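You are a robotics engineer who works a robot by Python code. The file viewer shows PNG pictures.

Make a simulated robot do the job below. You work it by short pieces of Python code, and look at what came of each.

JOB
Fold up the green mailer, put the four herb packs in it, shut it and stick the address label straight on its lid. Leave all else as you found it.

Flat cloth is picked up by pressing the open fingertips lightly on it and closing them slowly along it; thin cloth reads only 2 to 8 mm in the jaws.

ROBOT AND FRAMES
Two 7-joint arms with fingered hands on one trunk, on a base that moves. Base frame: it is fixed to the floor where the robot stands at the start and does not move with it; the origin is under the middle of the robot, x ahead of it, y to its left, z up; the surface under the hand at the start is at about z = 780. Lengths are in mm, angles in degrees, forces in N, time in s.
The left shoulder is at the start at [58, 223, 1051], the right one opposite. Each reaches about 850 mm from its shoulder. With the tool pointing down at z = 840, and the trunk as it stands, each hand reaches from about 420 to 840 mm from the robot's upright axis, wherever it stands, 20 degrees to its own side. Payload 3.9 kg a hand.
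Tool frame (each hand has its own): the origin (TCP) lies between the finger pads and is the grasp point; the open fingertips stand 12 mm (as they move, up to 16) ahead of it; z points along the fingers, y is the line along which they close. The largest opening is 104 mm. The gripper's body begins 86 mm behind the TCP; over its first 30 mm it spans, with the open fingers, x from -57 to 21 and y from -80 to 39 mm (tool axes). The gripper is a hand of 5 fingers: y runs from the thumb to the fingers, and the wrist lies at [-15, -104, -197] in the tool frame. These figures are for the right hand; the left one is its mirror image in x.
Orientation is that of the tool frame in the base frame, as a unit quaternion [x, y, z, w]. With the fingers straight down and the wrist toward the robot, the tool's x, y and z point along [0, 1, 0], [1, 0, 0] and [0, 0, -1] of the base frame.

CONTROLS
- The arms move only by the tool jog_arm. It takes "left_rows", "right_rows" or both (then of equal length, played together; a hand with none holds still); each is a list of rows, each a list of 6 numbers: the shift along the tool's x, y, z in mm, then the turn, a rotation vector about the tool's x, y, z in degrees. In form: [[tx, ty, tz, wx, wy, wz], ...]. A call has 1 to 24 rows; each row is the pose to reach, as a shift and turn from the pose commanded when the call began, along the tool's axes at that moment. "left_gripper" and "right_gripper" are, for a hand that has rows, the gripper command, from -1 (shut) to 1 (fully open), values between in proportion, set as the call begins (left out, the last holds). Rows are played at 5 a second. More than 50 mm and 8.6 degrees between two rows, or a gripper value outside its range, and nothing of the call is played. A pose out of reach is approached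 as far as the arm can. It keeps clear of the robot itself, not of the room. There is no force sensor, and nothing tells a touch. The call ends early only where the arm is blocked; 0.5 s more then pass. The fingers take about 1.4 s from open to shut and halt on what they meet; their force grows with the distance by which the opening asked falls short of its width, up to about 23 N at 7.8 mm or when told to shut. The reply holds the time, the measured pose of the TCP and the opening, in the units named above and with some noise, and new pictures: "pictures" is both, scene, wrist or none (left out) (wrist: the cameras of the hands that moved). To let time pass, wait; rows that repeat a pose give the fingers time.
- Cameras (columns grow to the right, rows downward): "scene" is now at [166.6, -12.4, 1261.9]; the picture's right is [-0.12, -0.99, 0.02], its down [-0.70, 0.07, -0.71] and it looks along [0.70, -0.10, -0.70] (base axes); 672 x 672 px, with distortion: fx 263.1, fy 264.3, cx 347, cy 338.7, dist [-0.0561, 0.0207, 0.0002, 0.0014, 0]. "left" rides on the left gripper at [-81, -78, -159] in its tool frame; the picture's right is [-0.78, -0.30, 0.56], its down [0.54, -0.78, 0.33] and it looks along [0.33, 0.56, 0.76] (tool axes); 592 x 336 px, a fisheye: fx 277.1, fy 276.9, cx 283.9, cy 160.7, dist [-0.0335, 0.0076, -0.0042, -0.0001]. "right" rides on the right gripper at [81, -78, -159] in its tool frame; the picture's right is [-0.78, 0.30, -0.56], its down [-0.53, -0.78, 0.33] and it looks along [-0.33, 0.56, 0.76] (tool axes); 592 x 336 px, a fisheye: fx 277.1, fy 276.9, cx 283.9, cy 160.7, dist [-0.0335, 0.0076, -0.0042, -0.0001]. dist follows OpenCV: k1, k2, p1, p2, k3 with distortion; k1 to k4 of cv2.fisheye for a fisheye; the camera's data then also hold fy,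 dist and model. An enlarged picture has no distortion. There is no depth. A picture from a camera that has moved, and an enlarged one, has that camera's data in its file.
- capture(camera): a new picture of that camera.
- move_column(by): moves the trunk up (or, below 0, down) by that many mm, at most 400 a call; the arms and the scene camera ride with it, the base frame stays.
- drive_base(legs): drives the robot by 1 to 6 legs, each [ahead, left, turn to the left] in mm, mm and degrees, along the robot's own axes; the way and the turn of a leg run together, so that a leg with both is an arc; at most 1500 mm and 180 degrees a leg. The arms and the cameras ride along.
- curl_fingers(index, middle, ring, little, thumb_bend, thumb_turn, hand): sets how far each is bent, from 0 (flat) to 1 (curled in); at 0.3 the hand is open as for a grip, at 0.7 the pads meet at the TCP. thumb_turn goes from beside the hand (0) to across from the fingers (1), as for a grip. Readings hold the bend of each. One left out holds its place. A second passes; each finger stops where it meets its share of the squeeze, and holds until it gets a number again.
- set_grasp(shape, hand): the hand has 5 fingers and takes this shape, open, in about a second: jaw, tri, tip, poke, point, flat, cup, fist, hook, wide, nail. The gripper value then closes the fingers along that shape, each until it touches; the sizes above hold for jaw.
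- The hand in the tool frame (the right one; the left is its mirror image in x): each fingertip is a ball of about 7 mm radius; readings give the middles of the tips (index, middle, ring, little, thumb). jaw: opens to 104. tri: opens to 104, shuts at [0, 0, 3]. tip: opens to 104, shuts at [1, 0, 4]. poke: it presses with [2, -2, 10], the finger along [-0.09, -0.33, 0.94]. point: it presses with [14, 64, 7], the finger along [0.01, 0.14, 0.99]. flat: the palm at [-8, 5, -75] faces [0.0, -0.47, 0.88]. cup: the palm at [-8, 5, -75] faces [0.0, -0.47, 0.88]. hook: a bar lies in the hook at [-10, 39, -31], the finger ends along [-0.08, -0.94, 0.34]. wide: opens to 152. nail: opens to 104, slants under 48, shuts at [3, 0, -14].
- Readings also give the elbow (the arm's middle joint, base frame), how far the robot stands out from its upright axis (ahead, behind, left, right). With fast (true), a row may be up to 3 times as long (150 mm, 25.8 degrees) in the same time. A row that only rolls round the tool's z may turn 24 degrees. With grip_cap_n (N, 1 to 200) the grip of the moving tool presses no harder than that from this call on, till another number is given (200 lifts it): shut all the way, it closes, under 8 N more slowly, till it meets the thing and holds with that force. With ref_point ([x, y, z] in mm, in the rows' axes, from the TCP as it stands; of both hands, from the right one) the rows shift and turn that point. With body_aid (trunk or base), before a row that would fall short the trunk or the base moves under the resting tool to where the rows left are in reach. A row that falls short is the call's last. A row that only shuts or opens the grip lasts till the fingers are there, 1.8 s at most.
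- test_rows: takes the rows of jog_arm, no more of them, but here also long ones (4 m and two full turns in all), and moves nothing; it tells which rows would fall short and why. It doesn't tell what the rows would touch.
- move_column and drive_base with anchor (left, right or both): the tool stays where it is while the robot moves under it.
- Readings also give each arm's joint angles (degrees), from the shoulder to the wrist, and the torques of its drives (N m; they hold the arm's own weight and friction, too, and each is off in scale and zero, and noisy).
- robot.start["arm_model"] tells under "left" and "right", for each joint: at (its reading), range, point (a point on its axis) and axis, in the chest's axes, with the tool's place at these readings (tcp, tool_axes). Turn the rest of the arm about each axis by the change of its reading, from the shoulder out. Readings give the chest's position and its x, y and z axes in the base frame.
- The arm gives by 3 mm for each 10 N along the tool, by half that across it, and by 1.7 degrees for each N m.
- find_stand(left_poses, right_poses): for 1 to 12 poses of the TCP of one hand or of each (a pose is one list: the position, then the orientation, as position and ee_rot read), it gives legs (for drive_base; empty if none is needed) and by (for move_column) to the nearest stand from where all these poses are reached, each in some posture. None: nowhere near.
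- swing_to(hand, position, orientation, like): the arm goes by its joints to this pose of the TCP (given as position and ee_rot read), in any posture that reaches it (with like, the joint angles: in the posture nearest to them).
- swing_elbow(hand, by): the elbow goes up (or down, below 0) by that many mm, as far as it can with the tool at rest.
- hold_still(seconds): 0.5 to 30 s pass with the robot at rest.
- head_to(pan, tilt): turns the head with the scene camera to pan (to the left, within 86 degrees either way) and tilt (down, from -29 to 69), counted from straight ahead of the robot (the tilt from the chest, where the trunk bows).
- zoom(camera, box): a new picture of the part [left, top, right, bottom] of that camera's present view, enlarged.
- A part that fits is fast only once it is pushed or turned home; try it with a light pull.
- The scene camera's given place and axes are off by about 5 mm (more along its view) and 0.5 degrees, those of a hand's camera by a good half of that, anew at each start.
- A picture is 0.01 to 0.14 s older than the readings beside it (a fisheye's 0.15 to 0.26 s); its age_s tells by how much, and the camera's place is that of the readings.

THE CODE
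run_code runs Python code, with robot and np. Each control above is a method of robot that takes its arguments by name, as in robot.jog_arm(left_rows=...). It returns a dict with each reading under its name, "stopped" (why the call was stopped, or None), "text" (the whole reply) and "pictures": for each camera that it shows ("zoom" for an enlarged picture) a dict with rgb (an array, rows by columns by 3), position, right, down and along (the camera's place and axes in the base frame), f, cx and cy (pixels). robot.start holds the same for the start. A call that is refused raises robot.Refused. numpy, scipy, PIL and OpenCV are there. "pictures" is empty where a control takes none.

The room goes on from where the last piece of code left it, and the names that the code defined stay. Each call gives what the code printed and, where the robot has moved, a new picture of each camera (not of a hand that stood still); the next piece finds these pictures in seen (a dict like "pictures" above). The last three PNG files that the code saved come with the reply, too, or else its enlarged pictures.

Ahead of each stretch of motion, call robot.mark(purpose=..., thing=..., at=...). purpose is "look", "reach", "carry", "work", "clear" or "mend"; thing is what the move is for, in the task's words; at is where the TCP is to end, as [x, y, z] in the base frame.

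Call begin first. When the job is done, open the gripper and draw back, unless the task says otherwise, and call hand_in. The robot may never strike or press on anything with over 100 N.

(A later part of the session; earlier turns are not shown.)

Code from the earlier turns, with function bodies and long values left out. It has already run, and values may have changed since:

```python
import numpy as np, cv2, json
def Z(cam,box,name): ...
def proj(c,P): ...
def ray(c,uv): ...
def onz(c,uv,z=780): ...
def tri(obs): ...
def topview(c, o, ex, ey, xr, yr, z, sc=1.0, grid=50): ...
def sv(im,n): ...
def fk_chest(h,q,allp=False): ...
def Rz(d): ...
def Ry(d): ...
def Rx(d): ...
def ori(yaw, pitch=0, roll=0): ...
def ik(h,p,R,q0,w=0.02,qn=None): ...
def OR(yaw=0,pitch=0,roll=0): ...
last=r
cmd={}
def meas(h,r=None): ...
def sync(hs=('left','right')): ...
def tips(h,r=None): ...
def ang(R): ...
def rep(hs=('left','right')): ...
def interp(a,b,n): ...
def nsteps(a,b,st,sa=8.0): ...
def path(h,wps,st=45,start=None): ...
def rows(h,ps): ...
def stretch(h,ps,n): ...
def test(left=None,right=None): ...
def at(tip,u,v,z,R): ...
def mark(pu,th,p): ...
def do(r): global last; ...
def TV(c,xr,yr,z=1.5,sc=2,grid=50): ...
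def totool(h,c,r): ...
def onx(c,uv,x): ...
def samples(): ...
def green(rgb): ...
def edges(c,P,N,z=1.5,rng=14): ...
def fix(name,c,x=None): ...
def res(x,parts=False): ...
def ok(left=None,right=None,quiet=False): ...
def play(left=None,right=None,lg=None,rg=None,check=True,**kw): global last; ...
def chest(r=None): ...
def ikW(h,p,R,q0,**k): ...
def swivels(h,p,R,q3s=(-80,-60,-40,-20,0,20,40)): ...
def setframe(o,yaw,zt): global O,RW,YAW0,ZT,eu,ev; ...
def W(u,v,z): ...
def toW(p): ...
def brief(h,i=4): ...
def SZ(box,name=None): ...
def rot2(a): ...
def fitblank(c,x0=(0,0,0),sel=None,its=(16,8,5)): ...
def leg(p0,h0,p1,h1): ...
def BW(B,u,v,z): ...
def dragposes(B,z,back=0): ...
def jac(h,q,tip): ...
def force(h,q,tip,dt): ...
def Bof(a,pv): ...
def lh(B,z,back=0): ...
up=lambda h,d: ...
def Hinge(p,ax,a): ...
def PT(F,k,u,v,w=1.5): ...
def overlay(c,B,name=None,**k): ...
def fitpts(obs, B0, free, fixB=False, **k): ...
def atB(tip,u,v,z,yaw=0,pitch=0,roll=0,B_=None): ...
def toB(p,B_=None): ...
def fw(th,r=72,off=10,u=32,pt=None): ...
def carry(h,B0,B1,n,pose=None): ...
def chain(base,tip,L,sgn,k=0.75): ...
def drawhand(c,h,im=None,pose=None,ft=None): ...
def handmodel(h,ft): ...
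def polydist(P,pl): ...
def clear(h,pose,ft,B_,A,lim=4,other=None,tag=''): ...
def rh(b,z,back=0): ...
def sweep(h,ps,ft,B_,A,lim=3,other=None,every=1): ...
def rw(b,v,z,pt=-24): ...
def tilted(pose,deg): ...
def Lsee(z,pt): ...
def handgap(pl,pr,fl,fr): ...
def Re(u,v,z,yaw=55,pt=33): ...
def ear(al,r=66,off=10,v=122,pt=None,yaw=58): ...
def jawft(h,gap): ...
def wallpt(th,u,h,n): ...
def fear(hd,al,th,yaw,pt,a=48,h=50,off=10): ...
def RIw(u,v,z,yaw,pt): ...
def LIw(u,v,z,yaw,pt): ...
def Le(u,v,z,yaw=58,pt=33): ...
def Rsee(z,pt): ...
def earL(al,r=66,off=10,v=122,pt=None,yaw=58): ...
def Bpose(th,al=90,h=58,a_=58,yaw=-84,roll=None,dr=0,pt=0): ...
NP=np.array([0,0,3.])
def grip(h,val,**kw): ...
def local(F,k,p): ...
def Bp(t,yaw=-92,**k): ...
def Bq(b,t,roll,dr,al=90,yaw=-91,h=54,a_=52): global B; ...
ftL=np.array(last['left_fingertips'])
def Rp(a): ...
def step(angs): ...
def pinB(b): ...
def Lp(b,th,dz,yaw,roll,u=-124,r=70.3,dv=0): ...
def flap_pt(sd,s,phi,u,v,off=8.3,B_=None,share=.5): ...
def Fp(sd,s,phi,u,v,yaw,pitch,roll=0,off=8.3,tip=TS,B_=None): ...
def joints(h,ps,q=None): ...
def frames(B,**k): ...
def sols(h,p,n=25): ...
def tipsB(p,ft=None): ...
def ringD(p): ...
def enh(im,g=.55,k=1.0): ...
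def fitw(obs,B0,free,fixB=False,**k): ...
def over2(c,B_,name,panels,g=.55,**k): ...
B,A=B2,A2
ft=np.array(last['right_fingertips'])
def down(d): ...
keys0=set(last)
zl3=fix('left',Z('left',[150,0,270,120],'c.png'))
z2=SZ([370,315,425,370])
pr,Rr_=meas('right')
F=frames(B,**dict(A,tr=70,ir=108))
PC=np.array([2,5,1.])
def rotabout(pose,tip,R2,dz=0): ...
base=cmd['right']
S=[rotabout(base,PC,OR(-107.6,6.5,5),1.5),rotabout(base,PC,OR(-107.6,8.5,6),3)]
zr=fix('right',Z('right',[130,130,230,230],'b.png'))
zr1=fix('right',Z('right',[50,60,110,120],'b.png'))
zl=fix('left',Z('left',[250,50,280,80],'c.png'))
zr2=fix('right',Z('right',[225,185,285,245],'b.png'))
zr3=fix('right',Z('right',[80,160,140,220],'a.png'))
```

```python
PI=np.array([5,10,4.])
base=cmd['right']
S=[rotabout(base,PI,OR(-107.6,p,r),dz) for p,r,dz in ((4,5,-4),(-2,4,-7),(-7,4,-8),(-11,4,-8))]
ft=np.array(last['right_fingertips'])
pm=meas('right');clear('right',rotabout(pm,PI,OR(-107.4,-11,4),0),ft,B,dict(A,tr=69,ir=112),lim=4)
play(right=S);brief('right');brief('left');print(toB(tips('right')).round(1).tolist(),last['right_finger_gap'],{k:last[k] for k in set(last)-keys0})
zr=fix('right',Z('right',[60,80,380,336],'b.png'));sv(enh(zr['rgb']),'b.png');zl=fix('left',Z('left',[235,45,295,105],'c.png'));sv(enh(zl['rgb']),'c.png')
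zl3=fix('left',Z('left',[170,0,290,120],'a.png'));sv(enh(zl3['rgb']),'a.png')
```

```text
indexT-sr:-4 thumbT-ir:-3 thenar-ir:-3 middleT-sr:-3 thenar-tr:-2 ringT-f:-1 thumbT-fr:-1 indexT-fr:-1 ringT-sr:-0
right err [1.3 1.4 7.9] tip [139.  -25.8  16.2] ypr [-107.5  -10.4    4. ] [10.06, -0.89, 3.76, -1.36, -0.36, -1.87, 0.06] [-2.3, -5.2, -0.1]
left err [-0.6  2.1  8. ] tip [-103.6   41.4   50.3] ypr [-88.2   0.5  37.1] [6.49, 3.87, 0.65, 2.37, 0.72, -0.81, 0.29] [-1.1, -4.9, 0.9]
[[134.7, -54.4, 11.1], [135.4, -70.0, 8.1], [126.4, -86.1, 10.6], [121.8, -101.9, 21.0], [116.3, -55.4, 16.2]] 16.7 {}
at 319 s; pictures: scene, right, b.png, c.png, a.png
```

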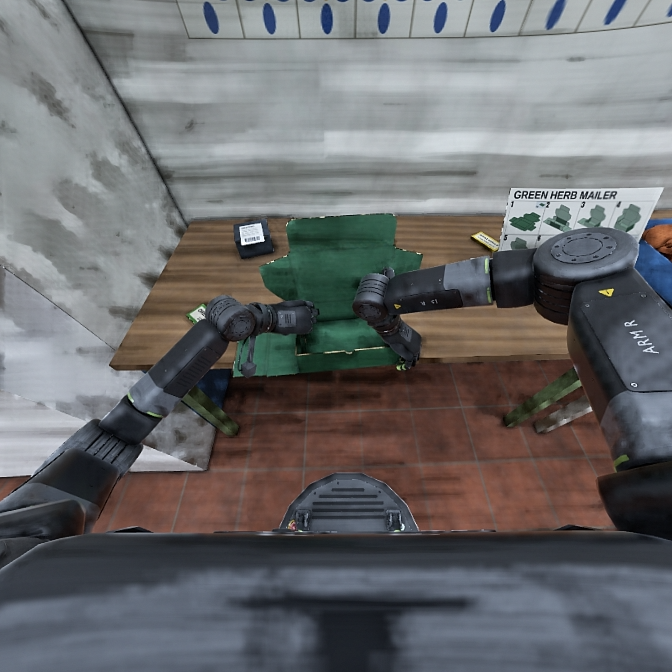

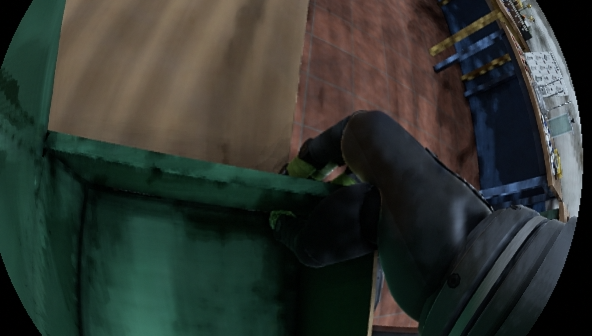

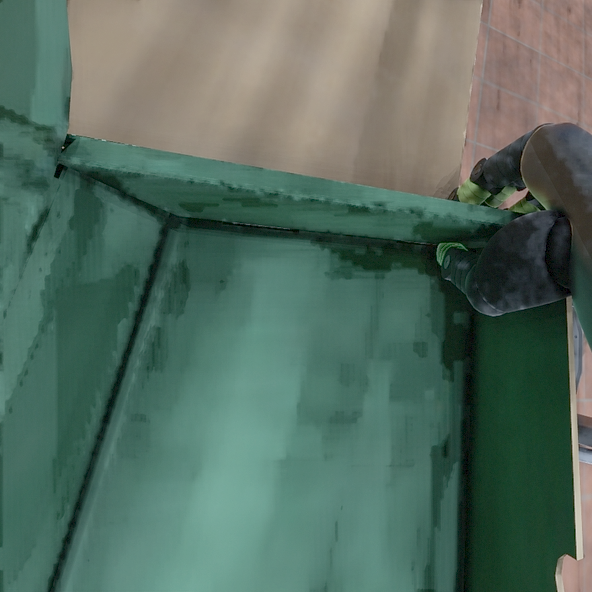

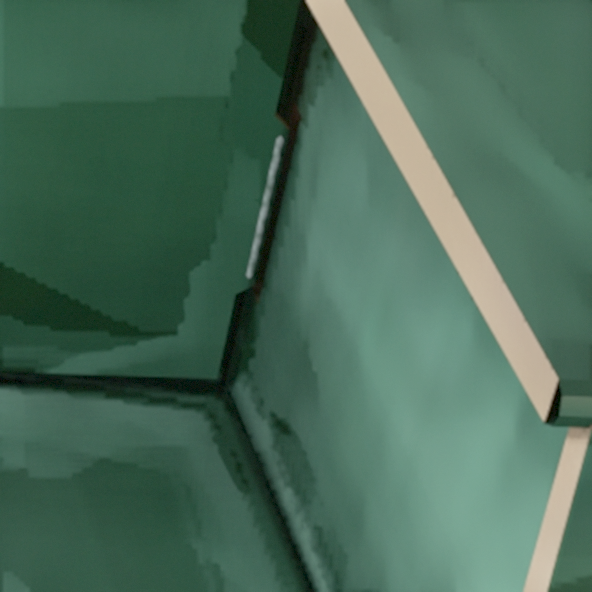

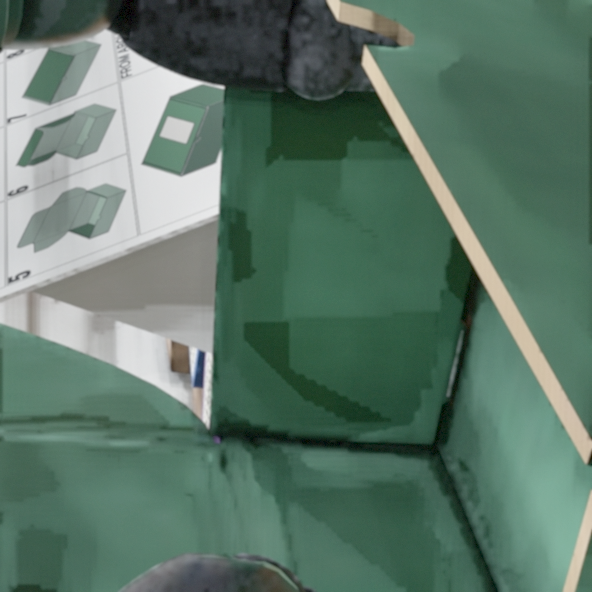

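```python
base=cmd['right']
S=[rotabout(base,PI,OR(-107.6,p,r),dz) for p,r,dz in ((-13.5,4,2),(-15.5,4,6),(-16,4,11))]
play(right=S);brief('right');brief('left');print(toB(tips('right')).round(1).tolist(),last['right_finger_gap'],{k:last[k] for k in set(last)-keys0})
zr=fix('right',Z('right',[240,130,380,270],'b.png'));sv(enh(zr['rgb']),'b.png');zl=fix('left',Z('left',[235,45,295,105],'c.png'));sv(enh(zl['rgb']),'c.png')
zr1=fix('right',Z('right',[20,120,160,260],'a.png'));sv(enh(zr1['rgb']),'a.png')
```

```text
right err [-0.6  1.3 17. ] tip [137.7 -26.1  15.3] ypr [-107.1  -13.5    4.7] [0.5, -0.61, -1.16, -1.06, 0.62, -3.4, 0.06] [-2.3, -5.2, -0.1]
left err [-1.8  1.6  8.1] tip [-104.8   40.9   50.4] ypr [-88.2   0.5  37.1] [7.09, 3.68, 0.79, 2.55, 0.75, -0.73, 0.3] [-1.1, -4.9, 0.9]
[[133.0, -54.3, 9.4], [133.9, -70.0, 7.3], [125.1, -86.1, 8.4], [121.1, -102.2, 18.5], [115.0, -55.6, 15.3]] 17.7 {}
at 320 s; pictures: scene, right, b.png, c.png, a.png
```

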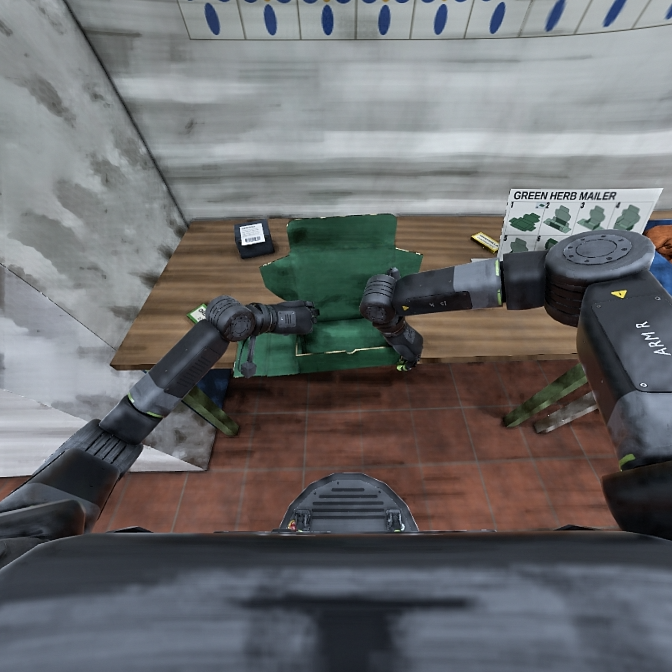

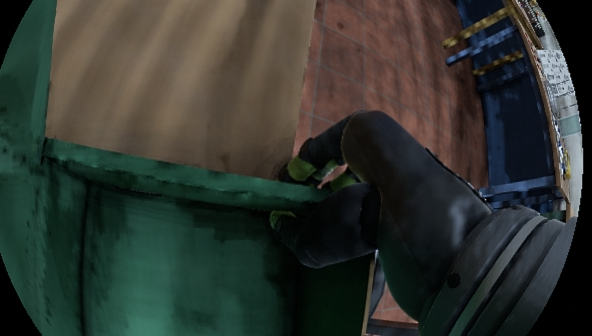

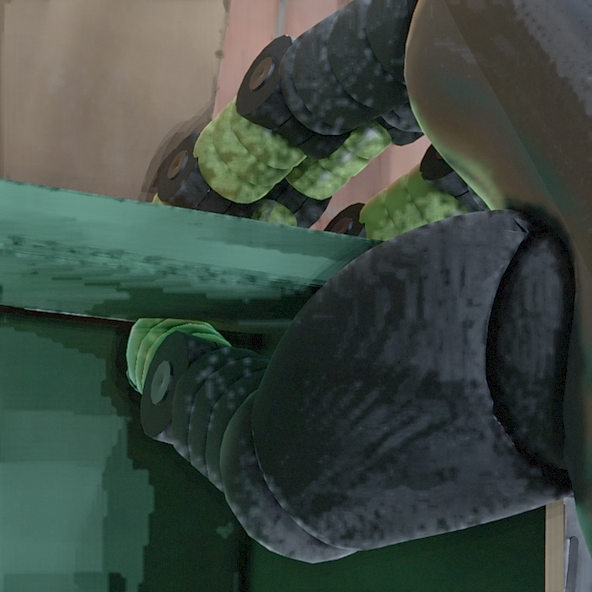

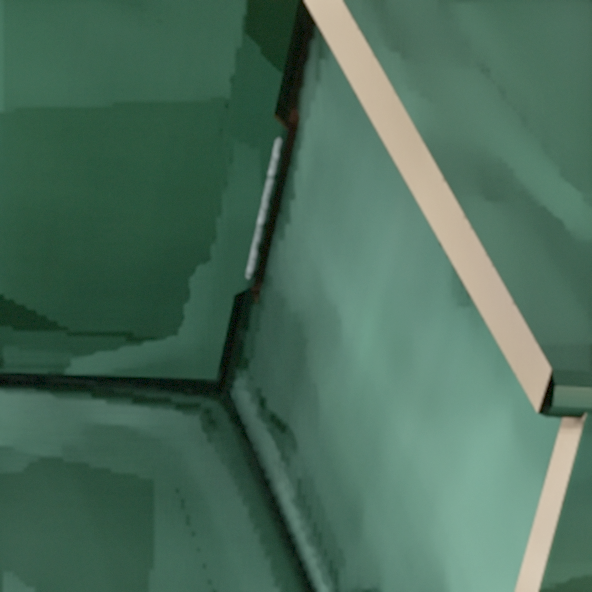

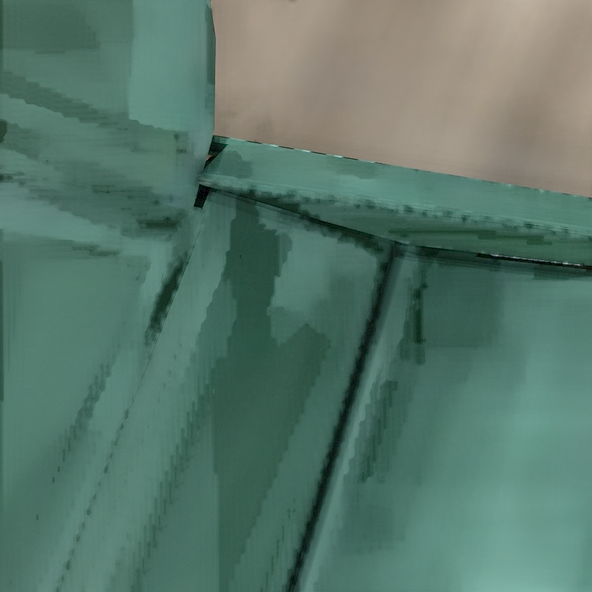

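```python
zr1=fix('right',Z('right',[30,125,80,175],'a.png'));sv(enh(zr1['rgb']),'a.png')
zl2=fix('left',Z('left',[195,70,235,110],'c.png'));sv(enh(zl2['rgb']),'c.png')
z2=SZ([378,340,418,380]);sv(enh(z2['rgb'],.7),'b.png')
```

```text
at 320 s; pictures: a.png, c.png, b.png
```

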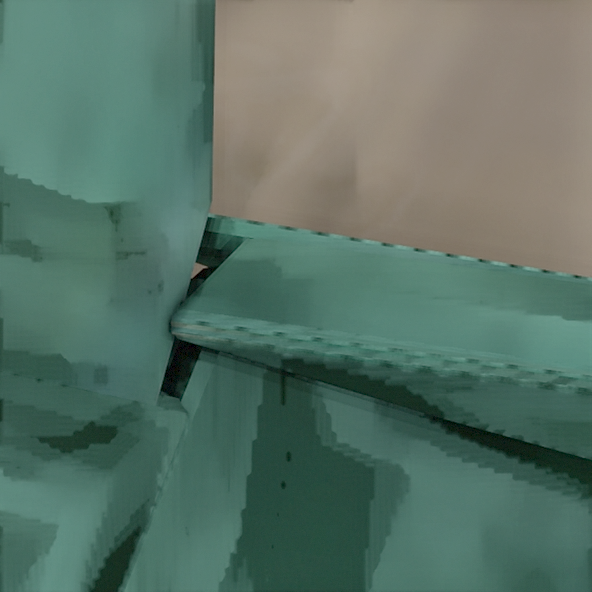

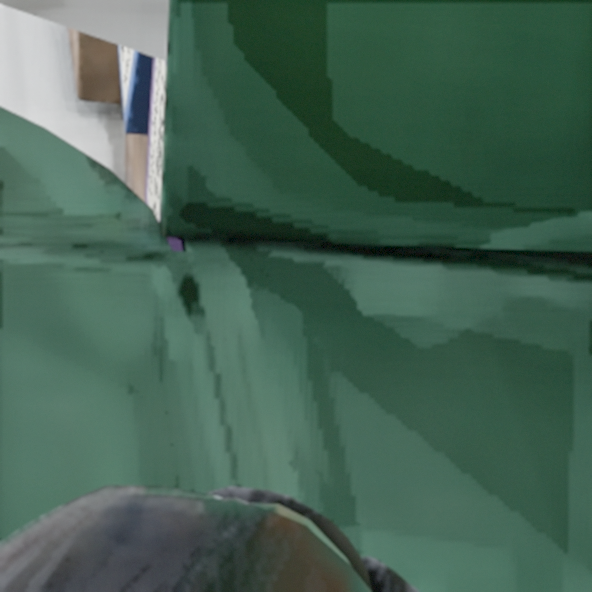

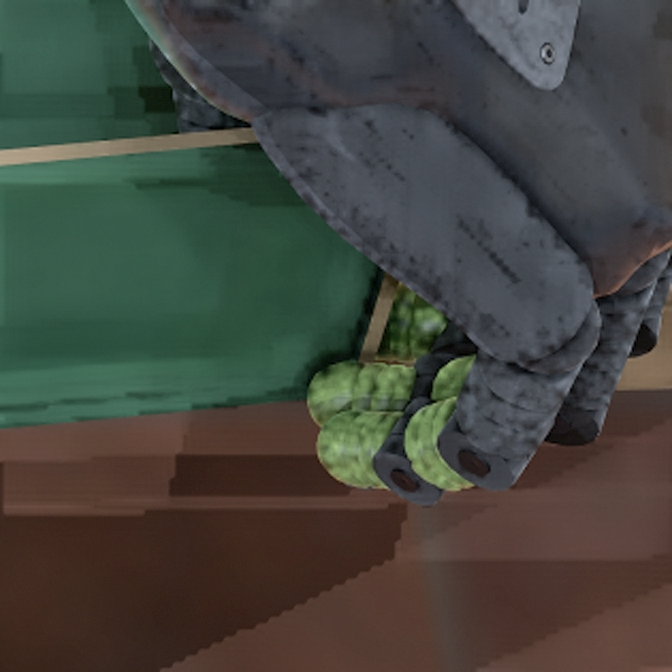

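```python
def pj(c,F,n,u,v,w): return proj(c,W(*PT(F,n,u,v,w)))[0].round()
for tr in (50,60,70,80,90):
    F=frames(B,**dict(A,tr=tr,ir=181-tr,sr=90))
    a,b=pj(zr1,F,'tr',210,79,0),pj(zr1,F,'tr',217,79,0)
    top=max(PT(F,'tr',217,79,0)[2],PT(F,'ir',217,79,0)[2])
    print(tr,'strip edge',a,b,b-a,'| left cam: top',pj(zl2,F,'tr',217,79,0),pj(zl2,F,'ir',216,79,1.5),'backwall top',pj(zl2,F,'b',120,162,3),'tab z',PT(F,'ir',298.5,29,0).round(1))
print(pj(zr1,F,'b',126,162,3),pj(zr1,F,'b',116,162,3),pj(zr1,F,'sr',210,83,0), toB(toW(zr1['position'])),toB(toW(zl2['position'])))
```

```text
50 strip edge [313. 199.] [234. 260.] [-79.  61.] | left cam: top [145. 211.] [146. 214.] backwall top [187. 228.] tab z [140.   58.9   5.5]
60 strip edge [310. 201.] [238. 278.] [-72.  77.] | left cam: top [151. 214.] [153. 217.] backwall top [187. 228.] tab z [139.3  58.8   4.5]
70 strip edge [308. 204.] [244. 294.] [-64.  90.] | left cam: top [157. 217.] [160. 219.] backwall top [187. 228.] tab z [138.8  58.8   3.4]
80 strip edge [306. 207.] [252. 307.] [-54. 100.] | left cam: top [165. 220.] [168. 221.] backwall top [187. 228.] tab z [138.5  58.8   2.2]
90 strip edge [304. 211.] [263. 316.] [-41. 105.] | left cam: top [173. 222.] [176. 222.] backwall top [187. 228.] tab z [138.4  58.7   1. ]
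[312. 265.] [253. 416.] [243. 182.] [[108.5  22.6 194.4]] [[-210.7 -132.6  129.3]]
at 320 s; pictures: none, as the robot has not moved
```

```python
base=cmd['right']
S=[rotabout(base,PI,OR(-107.6,p,r),dz) for p,r,dz in ((-13,4,-8),(-9,4,-17))]
play(right=S);brief('right');print(toB(tips('right')).round(1).tolist(),last['right_finger_gap'])
zl0=fix('left',Z('left',[235,45,295,105],'c.png'));sv(enh(zl0['rgb']),'a.png')
do(robot.curl_fingers(hand='right',thumb_bend=.6));brief('right');print(toB(tips('right')).round(1).tolist(),last['right_bend'])
zl=fix('left',Z('left',[235,45,295,105],'c.png'));sv(enh(zl['rgb']),'c.png')
zr=fix('right',Z('right',[160,130,340,310],'b.png'));sv(enh(zr['rgb']),'b.png')
```

```text
right err [0.2 0.3 2.6] tip [137.7 -26.8  16.4] ypr [-107.4   -8.6    4.1] [14.03, -1.72, 6.18, -1.1, 0.34, -0.33, -0.02] [-2.3, -5.2, -0.1]
[[133.4, -55.3, 11.9], [134.3, -71.8, 9.7], [125.2, -87.1, 11.5], [120.2, -102.7, 21.9], [114.9, -56.2, 16.4]] 16.7
right err [ 0.1 -0.1  2.4] tip [123.5 -22.9  17.2] ypr [-107.4   -8.8    3.9] [14.94, -0.97, 6.08, -0.82, 0.08, -0.48, 0.0] [-2.4, -20.0, 1.2]
[[135.3, -56.5, 9.5], [135.3, -72.3, 8.5], [123.9, -88.6, 10.0], [120.2, -103.2, 21.8], [101.0, -51.4, 17.2]] [0.65, 0.6, 0.63, 0.66, 0.56, 1.0]
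at 322 s; pictures: scene, right, a.png, c.png, b.png
```

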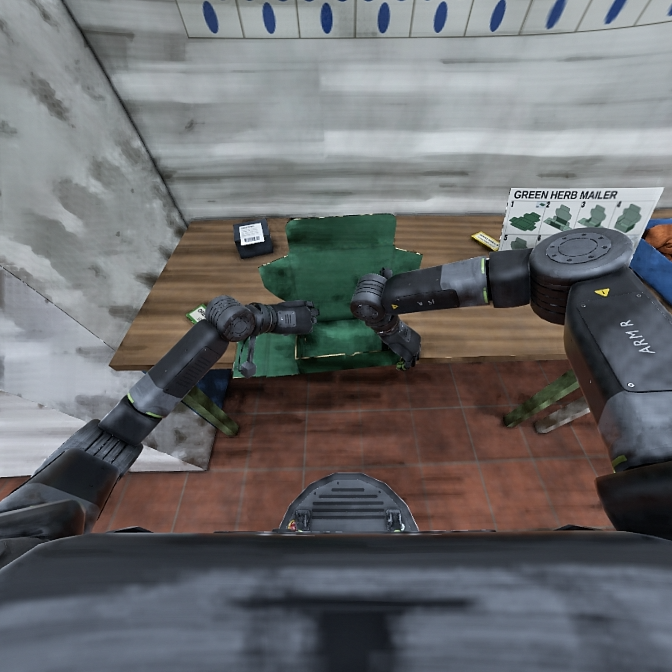

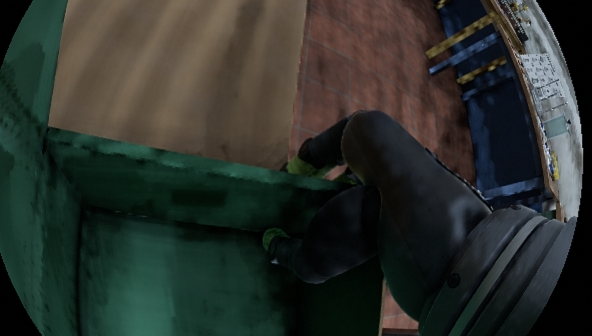

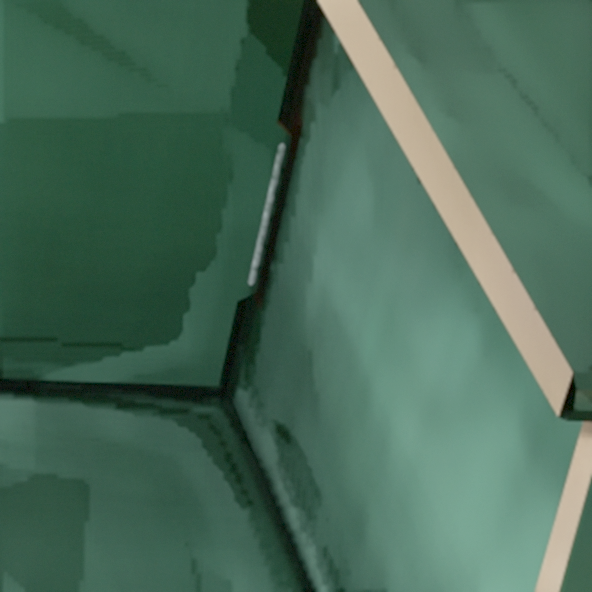

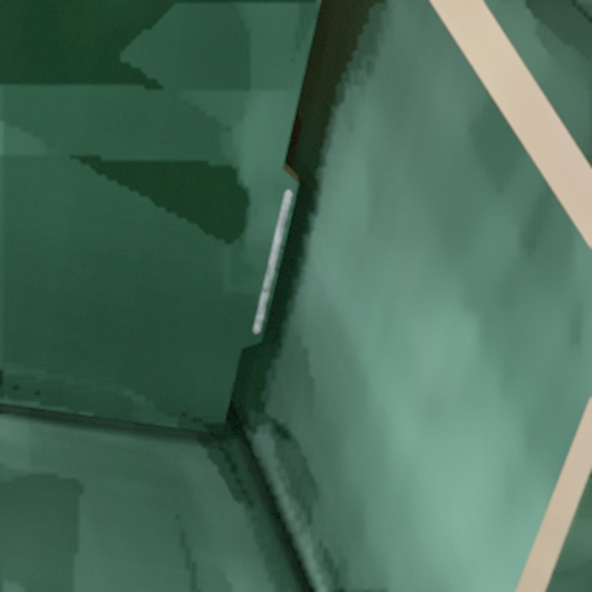

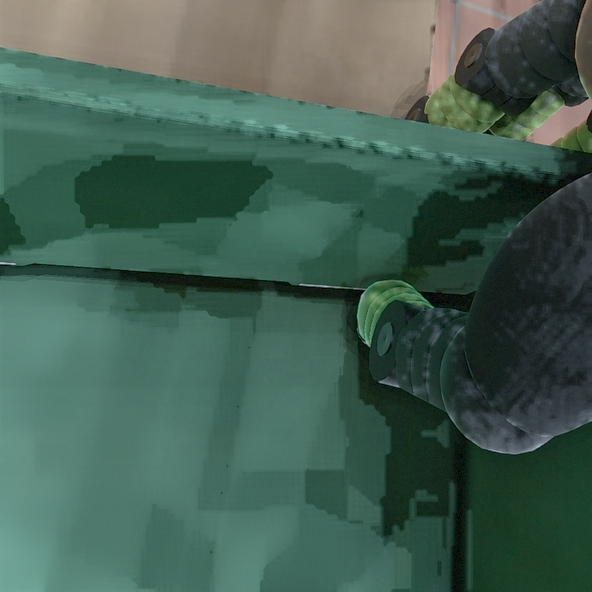

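```python
z=SZ([260,230,480,450],'a.png');z1=SZ([275,300,345,370],'b.png');cl=fix('left',robot.capture(camera='left')['pictures']['left']);sv(enh(cl['rgb'],.7),'c.png');rep(('left',))
```

```text
t 321.9 stopped None
left tcp [-98.4  41.   51.5] ypr [-88.2   0.4  36.9] err [-0.2  1.2  7.8] gap 0.0 bend [0.68, 0.71, 0.57, 0.55, 0.67, 1.0]
   tips [[-91.6, 40.0, 43.6], [-94.2, 51.9, 55.2], [-74.8, 63.3, 68.5], [-70.9, 68.9, 87.0], [-103.3, 40.6, 50.1]]
   q [31.3, 35.3, -37.8, 104.5, 53.4, -54.2, -60.5] elb [-391.1 -295.7  156. ] tq [7.38, 4.08, 0.9, 1.54, 0.44, -0.68, 0.18]
at 322 s; pictures: a.png, b.png, c.png
```

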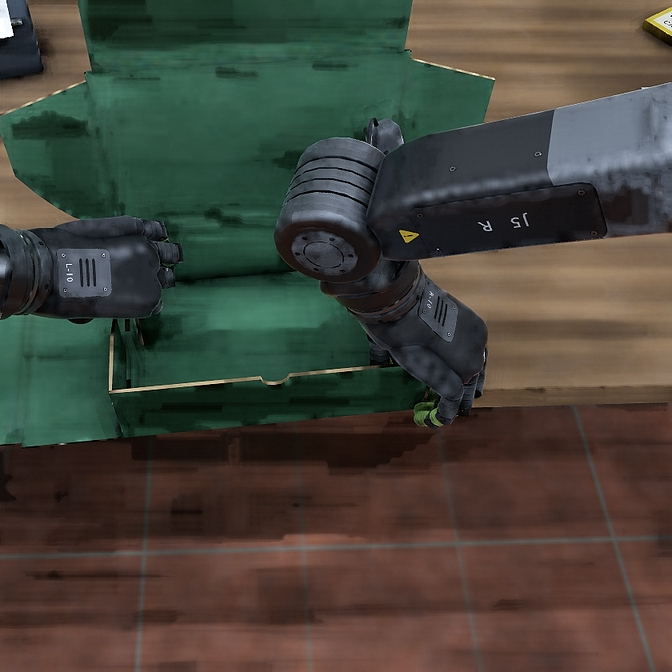

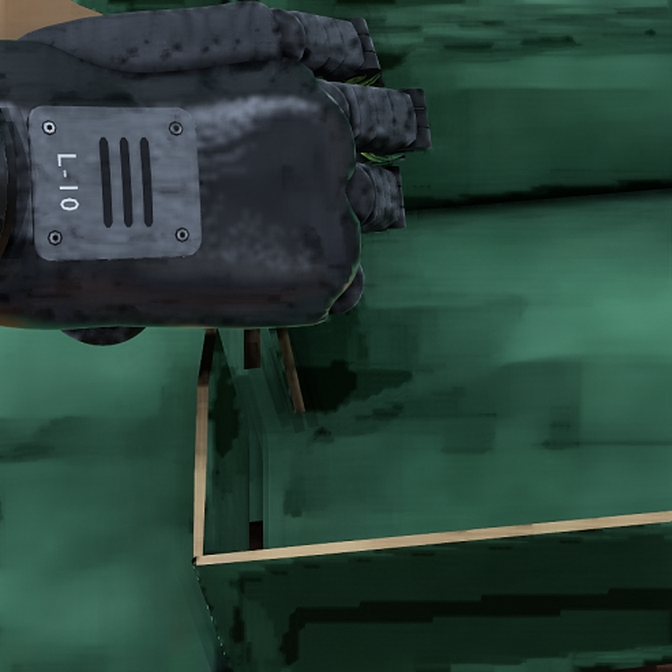

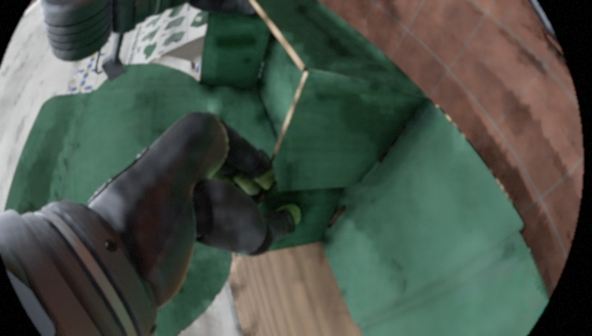

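```python
obs=[(z1,'f',-126,-162.5,1.5,(198,561)),(z,'sl',-210,-83,3,(24,447)),(z,'lid',-116,323,3,(86,73)),(z,'lid',116,323,3,(411,52)),(z,'dr',188,289,3,(495,80)),(z,'f',12,-162.5,1.5,(288,375)),(z,'base',-129,-81.5,0,(123,437)),
(z1,'fl',-178,-157,1.5,(204,375)),(cl,'f',-126,-162.5,1.5,(305,69)),(cl,'base',-129,-81.5,1.5,(427,100)),(cl,'fl',-203,-144,1.5,(274,157)),(cl,'sl',-210,-83,3,(524,228)),(cl,'sl',-210,83,3,(364,318))]
B,A=fitw(obs,B,['f','b','lid','fl'],**dict(A,f=86))
print(pinB(B))
ftL=np.array(last['left_fingertips']);L0=cmd['left'];Lm=meas('left')
def Lroll(r,pose=None,dz=0): 
    pose=pose or L0;return rotabout(pose,np.array(NP),OR(ang(pose[1])[0],0,r),dz)
for r in (45,50,54,58,62): clear('left',Lroll(r,Lm),ftL,B,dict(A,bl=100),lim=7,tag=str(r))
print(ok(left=[Lroll(r) for r in (44,52,60,64)]))
im=drawhand(cl,'left');sv(im,'c.png')
```

```text
B [19.2 20.1  4.4] {'f': 86.2, 'b': 85.0, 'lid': 7.7, 'fl': 104.7} res mm [ 0.5  0.7  2.   1.   1.9  2.7  1.  12.   0.7  2.1  2.   4.1  8.6]
[-115.5   31.7   49.1]
45 thumbT-bl:-5 middleT-bl:-2 indexT-bl:-1 thumbD-bl:2 indexD-bl:2 middleD-bl:3
50 thumbT-bl:-5 middleT-bl:-2 indexT-bl:-1 thumbD-bl:2 indexD-bl:2 middleD-bl:3 indexP-fl:5 palm-fl:7
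54 thumbT-bl:-5 middleT-bl:-2 indexT-bl:-1 thumbD-bl:2 indexD-bl:2 middleD-bl:3 palm-fl:3 indexP-fl:4
58 thumbT-bl:-5 palm-fl:-2 middleT-bl:-2 indexT-bl:-1 thumbD-bl:2 indexD-bl:3 indexP-fl:3 middleD-bl:3 thenar-fl:6
62 palm-fl:-8 thumbT-bl:-5 middleT-bl:-2 indexT-bl:-1 thenar-fl:2 thumbD-bl:2 indexD-bl:3 middleD-bl:3 indexP-fl:3
True
at 322 s; pictures: scene, c.png
```

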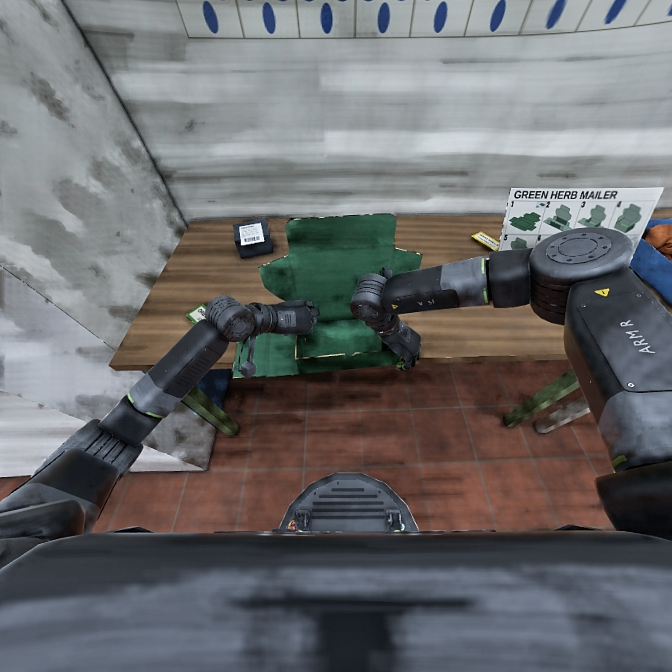

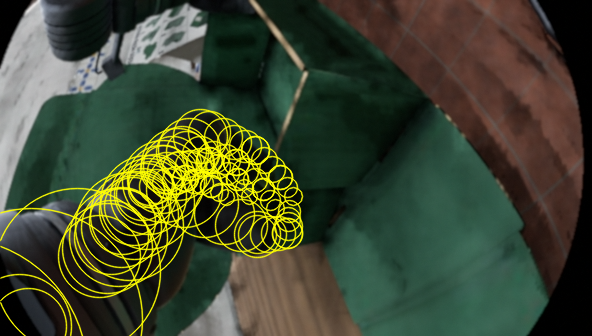

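```python
mark('work','mailer front wall',Lroll(56)[0])
play(left=[Lroll(r) for r in (40,45,49,52)])
brief('left');print(ang(cmd['left'][1]),pinB(B),toB(tips('left')).round(1).tolist())
zl=fix('left',Z('left',[150,40,330,220],'c.png'));sv(enh(zl['rgb'],.7),'c.png');z1=SZ([275,300,345,370],'b.png')
```

```text
left err [-0.3  0.9  8. ] tip [-103.7   41.6   50.7] ypr [-88.3   0.6  52.7] [5.41, 4.49, 0.92, 2.24, 0.53, -0.81, 0.23] [0.7, -5.3, 1.6]
[-88.7  -0.   52. ] [-115.6   31.3   49.3] [[-109.0, 29.5, 43.1], [-109.2, 37.2, 58.0], [-90.7, 43.8, 73.3], [-86.6, 43.9, 92.6], [-120.9, 30.9, 50.7]]
at 323 s; pictures: scene, left, c.png, b.png
```

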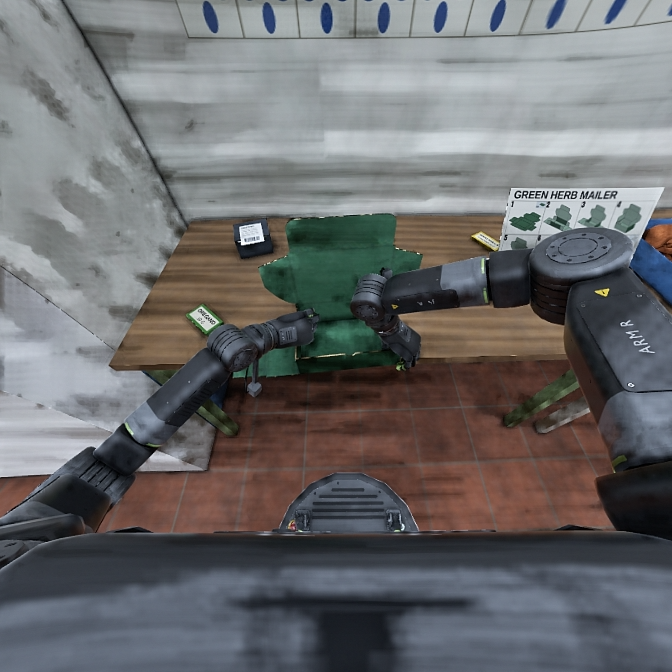

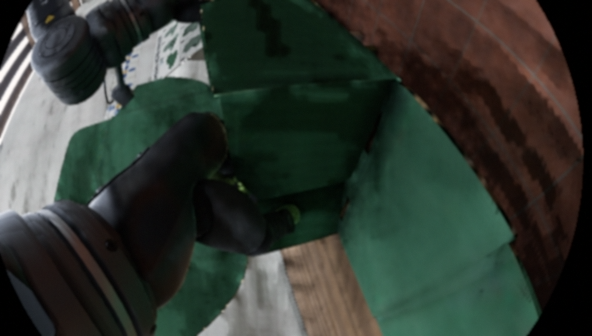

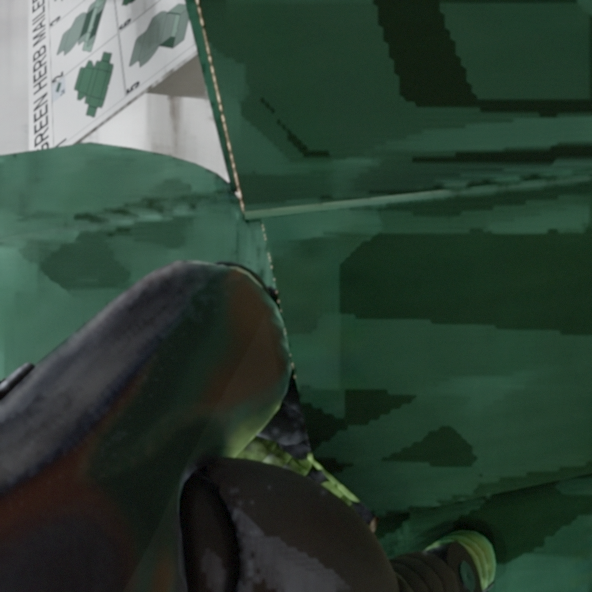

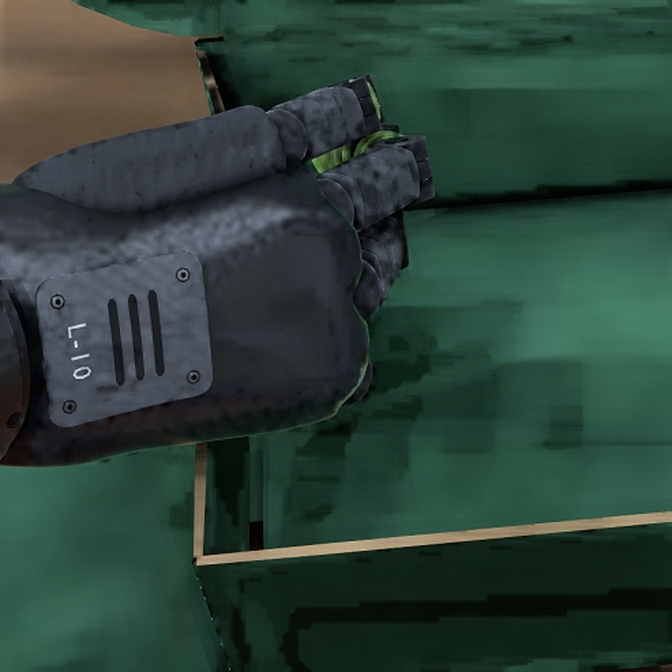

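```python
import inspect
rep()
print(B, A)
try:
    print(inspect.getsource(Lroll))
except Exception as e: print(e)
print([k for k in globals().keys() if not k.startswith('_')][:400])
c1=robot.capture(camera='scene')['pictures']['scene']; c2=robot.capture(camera='left')['pictures']['left']; c3=robot.capture(camera='right')['pictures']['right']
from PIL import Image
SZ([200,200,500,500],'s0.png')
Image.fromarray(c2['rgb']).resize((1184,672)).save('l0.png'); Image.fromarray(c3['rgb']).resize((1184,672)).save('r0.png')
```

```text
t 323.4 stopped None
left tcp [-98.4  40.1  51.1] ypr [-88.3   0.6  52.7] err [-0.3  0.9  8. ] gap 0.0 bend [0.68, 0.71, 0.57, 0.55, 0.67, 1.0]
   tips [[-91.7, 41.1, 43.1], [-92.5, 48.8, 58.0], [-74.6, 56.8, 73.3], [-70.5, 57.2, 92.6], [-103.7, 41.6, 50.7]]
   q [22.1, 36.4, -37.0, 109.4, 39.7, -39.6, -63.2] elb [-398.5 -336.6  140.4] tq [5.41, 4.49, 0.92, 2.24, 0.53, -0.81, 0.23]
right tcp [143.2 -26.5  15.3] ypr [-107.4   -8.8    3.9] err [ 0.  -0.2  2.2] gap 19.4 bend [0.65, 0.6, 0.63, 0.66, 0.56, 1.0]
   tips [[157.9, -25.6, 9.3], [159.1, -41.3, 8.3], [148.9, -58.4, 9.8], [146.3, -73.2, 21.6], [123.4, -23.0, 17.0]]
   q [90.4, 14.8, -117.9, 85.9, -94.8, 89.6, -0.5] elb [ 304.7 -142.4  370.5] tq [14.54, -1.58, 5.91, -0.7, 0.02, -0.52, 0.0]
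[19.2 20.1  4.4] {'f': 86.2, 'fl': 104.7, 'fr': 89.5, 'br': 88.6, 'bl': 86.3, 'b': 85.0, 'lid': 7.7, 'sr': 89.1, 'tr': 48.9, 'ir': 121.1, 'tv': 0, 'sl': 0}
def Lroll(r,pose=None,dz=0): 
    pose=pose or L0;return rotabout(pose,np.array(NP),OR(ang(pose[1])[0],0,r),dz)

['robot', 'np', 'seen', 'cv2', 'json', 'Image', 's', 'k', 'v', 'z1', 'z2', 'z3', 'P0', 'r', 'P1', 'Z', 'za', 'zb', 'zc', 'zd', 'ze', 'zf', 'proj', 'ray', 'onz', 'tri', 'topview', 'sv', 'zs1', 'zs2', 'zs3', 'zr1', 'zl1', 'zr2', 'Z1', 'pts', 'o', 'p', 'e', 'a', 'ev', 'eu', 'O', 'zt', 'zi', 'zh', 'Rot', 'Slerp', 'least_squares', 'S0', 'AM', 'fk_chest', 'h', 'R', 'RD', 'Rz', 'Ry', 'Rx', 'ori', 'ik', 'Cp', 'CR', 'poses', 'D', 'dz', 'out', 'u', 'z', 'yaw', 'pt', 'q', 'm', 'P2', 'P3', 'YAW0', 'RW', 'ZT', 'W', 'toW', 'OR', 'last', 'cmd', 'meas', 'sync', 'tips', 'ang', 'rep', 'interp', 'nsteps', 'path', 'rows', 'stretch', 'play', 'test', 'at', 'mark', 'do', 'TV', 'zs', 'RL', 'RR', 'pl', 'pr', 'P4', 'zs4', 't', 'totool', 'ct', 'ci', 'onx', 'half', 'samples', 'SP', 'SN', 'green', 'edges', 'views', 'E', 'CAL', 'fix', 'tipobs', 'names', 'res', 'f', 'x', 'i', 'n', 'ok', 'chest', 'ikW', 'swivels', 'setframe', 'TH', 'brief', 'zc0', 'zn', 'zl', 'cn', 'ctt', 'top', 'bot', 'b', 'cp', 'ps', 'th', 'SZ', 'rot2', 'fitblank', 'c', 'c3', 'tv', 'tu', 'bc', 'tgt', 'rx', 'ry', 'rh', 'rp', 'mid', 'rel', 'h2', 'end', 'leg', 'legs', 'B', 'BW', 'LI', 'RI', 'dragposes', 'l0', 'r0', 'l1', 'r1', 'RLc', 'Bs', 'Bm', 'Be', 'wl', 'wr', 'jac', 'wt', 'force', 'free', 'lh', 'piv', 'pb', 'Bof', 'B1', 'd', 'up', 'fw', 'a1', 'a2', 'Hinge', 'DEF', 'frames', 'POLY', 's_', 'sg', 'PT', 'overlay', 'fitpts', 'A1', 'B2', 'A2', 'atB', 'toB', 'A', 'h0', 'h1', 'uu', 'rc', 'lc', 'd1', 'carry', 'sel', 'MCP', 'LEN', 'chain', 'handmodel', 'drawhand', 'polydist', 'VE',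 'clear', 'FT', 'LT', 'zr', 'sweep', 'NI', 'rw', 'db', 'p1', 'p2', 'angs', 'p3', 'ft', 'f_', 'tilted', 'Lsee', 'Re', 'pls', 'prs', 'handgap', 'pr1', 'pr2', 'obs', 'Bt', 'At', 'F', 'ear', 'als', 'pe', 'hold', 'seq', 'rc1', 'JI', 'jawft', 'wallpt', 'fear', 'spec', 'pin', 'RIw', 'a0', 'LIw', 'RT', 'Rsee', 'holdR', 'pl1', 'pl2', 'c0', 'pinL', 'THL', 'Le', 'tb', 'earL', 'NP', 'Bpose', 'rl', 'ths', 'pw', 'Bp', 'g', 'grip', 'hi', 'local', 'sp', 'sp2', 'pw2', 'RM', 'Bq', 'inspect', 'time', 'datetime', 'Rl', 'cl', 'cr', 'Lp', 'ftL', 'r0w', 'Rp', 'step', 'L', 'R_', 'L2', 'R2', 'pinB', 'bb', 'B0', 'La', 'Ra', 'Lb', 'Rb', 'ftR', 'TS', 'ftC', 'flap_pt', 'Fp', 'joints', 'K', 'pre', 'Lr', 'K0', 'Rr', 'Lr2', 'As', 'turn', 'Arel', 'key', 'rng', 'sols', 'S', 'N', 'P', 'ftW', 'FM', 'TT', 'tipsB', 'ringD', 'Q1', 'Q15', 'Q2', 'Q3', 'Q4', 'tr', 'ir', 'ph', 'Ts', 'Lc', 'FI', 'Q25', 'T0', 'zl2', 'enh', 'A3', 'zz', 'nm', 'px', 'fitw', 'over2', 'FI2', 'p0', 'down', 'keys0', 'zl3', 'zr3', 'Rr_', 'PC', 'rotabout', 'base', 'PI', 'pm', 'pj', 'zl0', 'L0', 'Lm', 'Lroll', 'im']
at 323 s; pictures: s0.png, l0.png, r0.png
```

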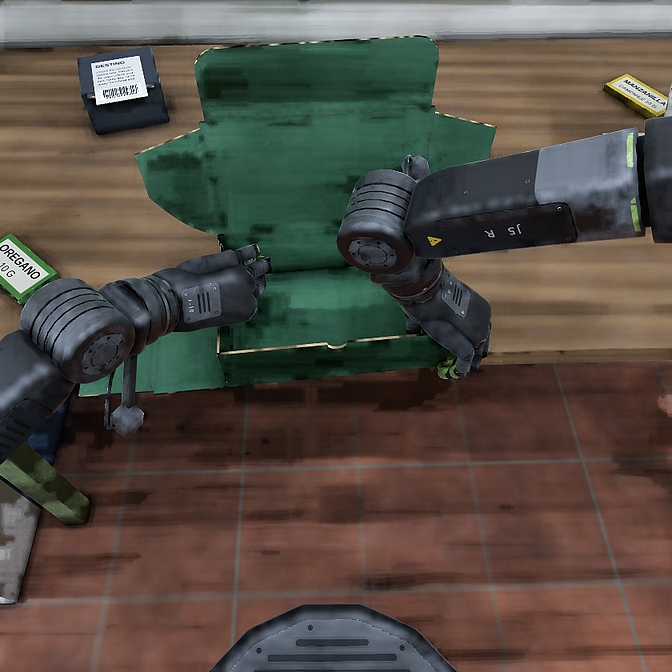

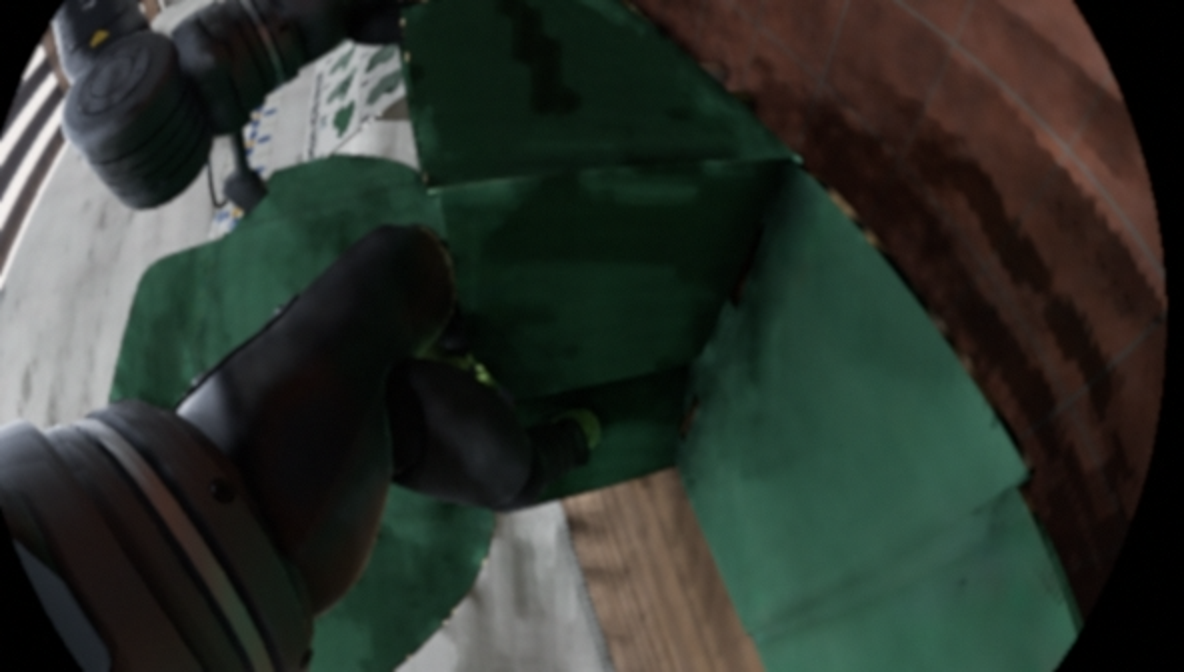

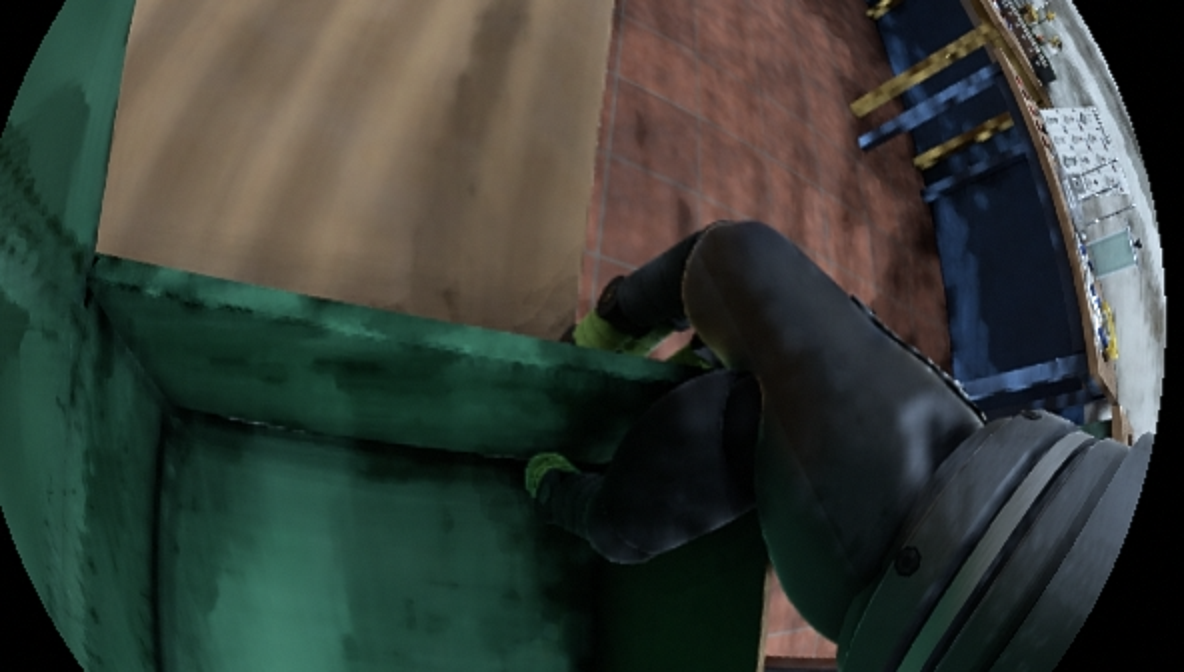

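```python
A.update(b=91,lid=0,fl=95,bl=90,br=90,fr=90)
for r in (52,54,56,58,60): clear('left',Lroll(r),last['left_fingertips'],B,A,lim=6,tag=str(r))
zl0=fix('left',Z('left',[230,30,430,230],'zl0.png'))
mark('work','green mailer: hold the front wall upright by its ear',Lroll(55.5)[0])
play(left=[Lroll(54),Lroll(55.5)],check=False); rep()
zl1=fix('left',Z('left',[230,30,430,230],'zl1.png'))
```

```text
52 thumbD-bl:-8 thumbT-bl:-5 palm-fl:-0 thenar-fl:2 thumbP-bl:2
54 thumbD-bl:-8 thumbT-bl:-5 palm-fl:-2 thenar-fl:0 thumbP-bl:2
56 thumbD-bl:-8 thumbT-bl:-5 palm-fl:-5 thenar-fl:-1 thumbP-bl:2
58 thumbD-bl:-8 palm-fl:-7 thumbT-bl:-5 thenar-fl:-3 thumbP-bl:2
60 palm-fl:-10 thumbD-bl:-8 thenar-fl:-5 thumbT-bl:-5 thumbP-bl:2
t 324.1 stopped None
left tcp [-98.3  40.   50.9] ypr [-87.9   0.6  55.9] err [-0.1  0.9  8. ] gap 0.0 bend [0.68, 0.7, 0.57, 0.55, 0.74, 1.0]
   tips [[-91.6, 41.6, 43.0], [-92.5, 48.4, 58.3], [-74.5, 55.6, 74.0], [-70.4, 55.0, 93.3], [-103.6, 41.6, 50.6]]
   q [20.1, 36.0, -36.5, 109.8, 36.3, -36.7, -63.6] elb [-393.7 -346.1  134.6] tq [5.61, 5.11, 1.33, 2.51, 0.4, -0.53, 0.17]
right tcp [143.2 -26.5  15.3] ypr [-107.4   -8.8    3.9] err [ 0.  -0.2  2.2] gap 19.4 bend [0.65, 0.6, 0.63, 0.66, 0.56, 1.0]
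   tips [[157.9, -25.6, 9.3], [159.1, -41.3, 8.3], [148.9, -58.4, 9.8], [146.3, -73.2, 21.6], [123.4, -23.0, 17.0]]
   q [90.4, 14.8, -117.9, 85.8, -94.8, 89.6, -0.5] elb [ 304.7 -142.4  370.5] tq [15.0, -1.49, 5.88, -0.93, 0.08, -0.47, 0.01]
at 324 s; pictures: scene, left, zl0.png, zl1.png
```

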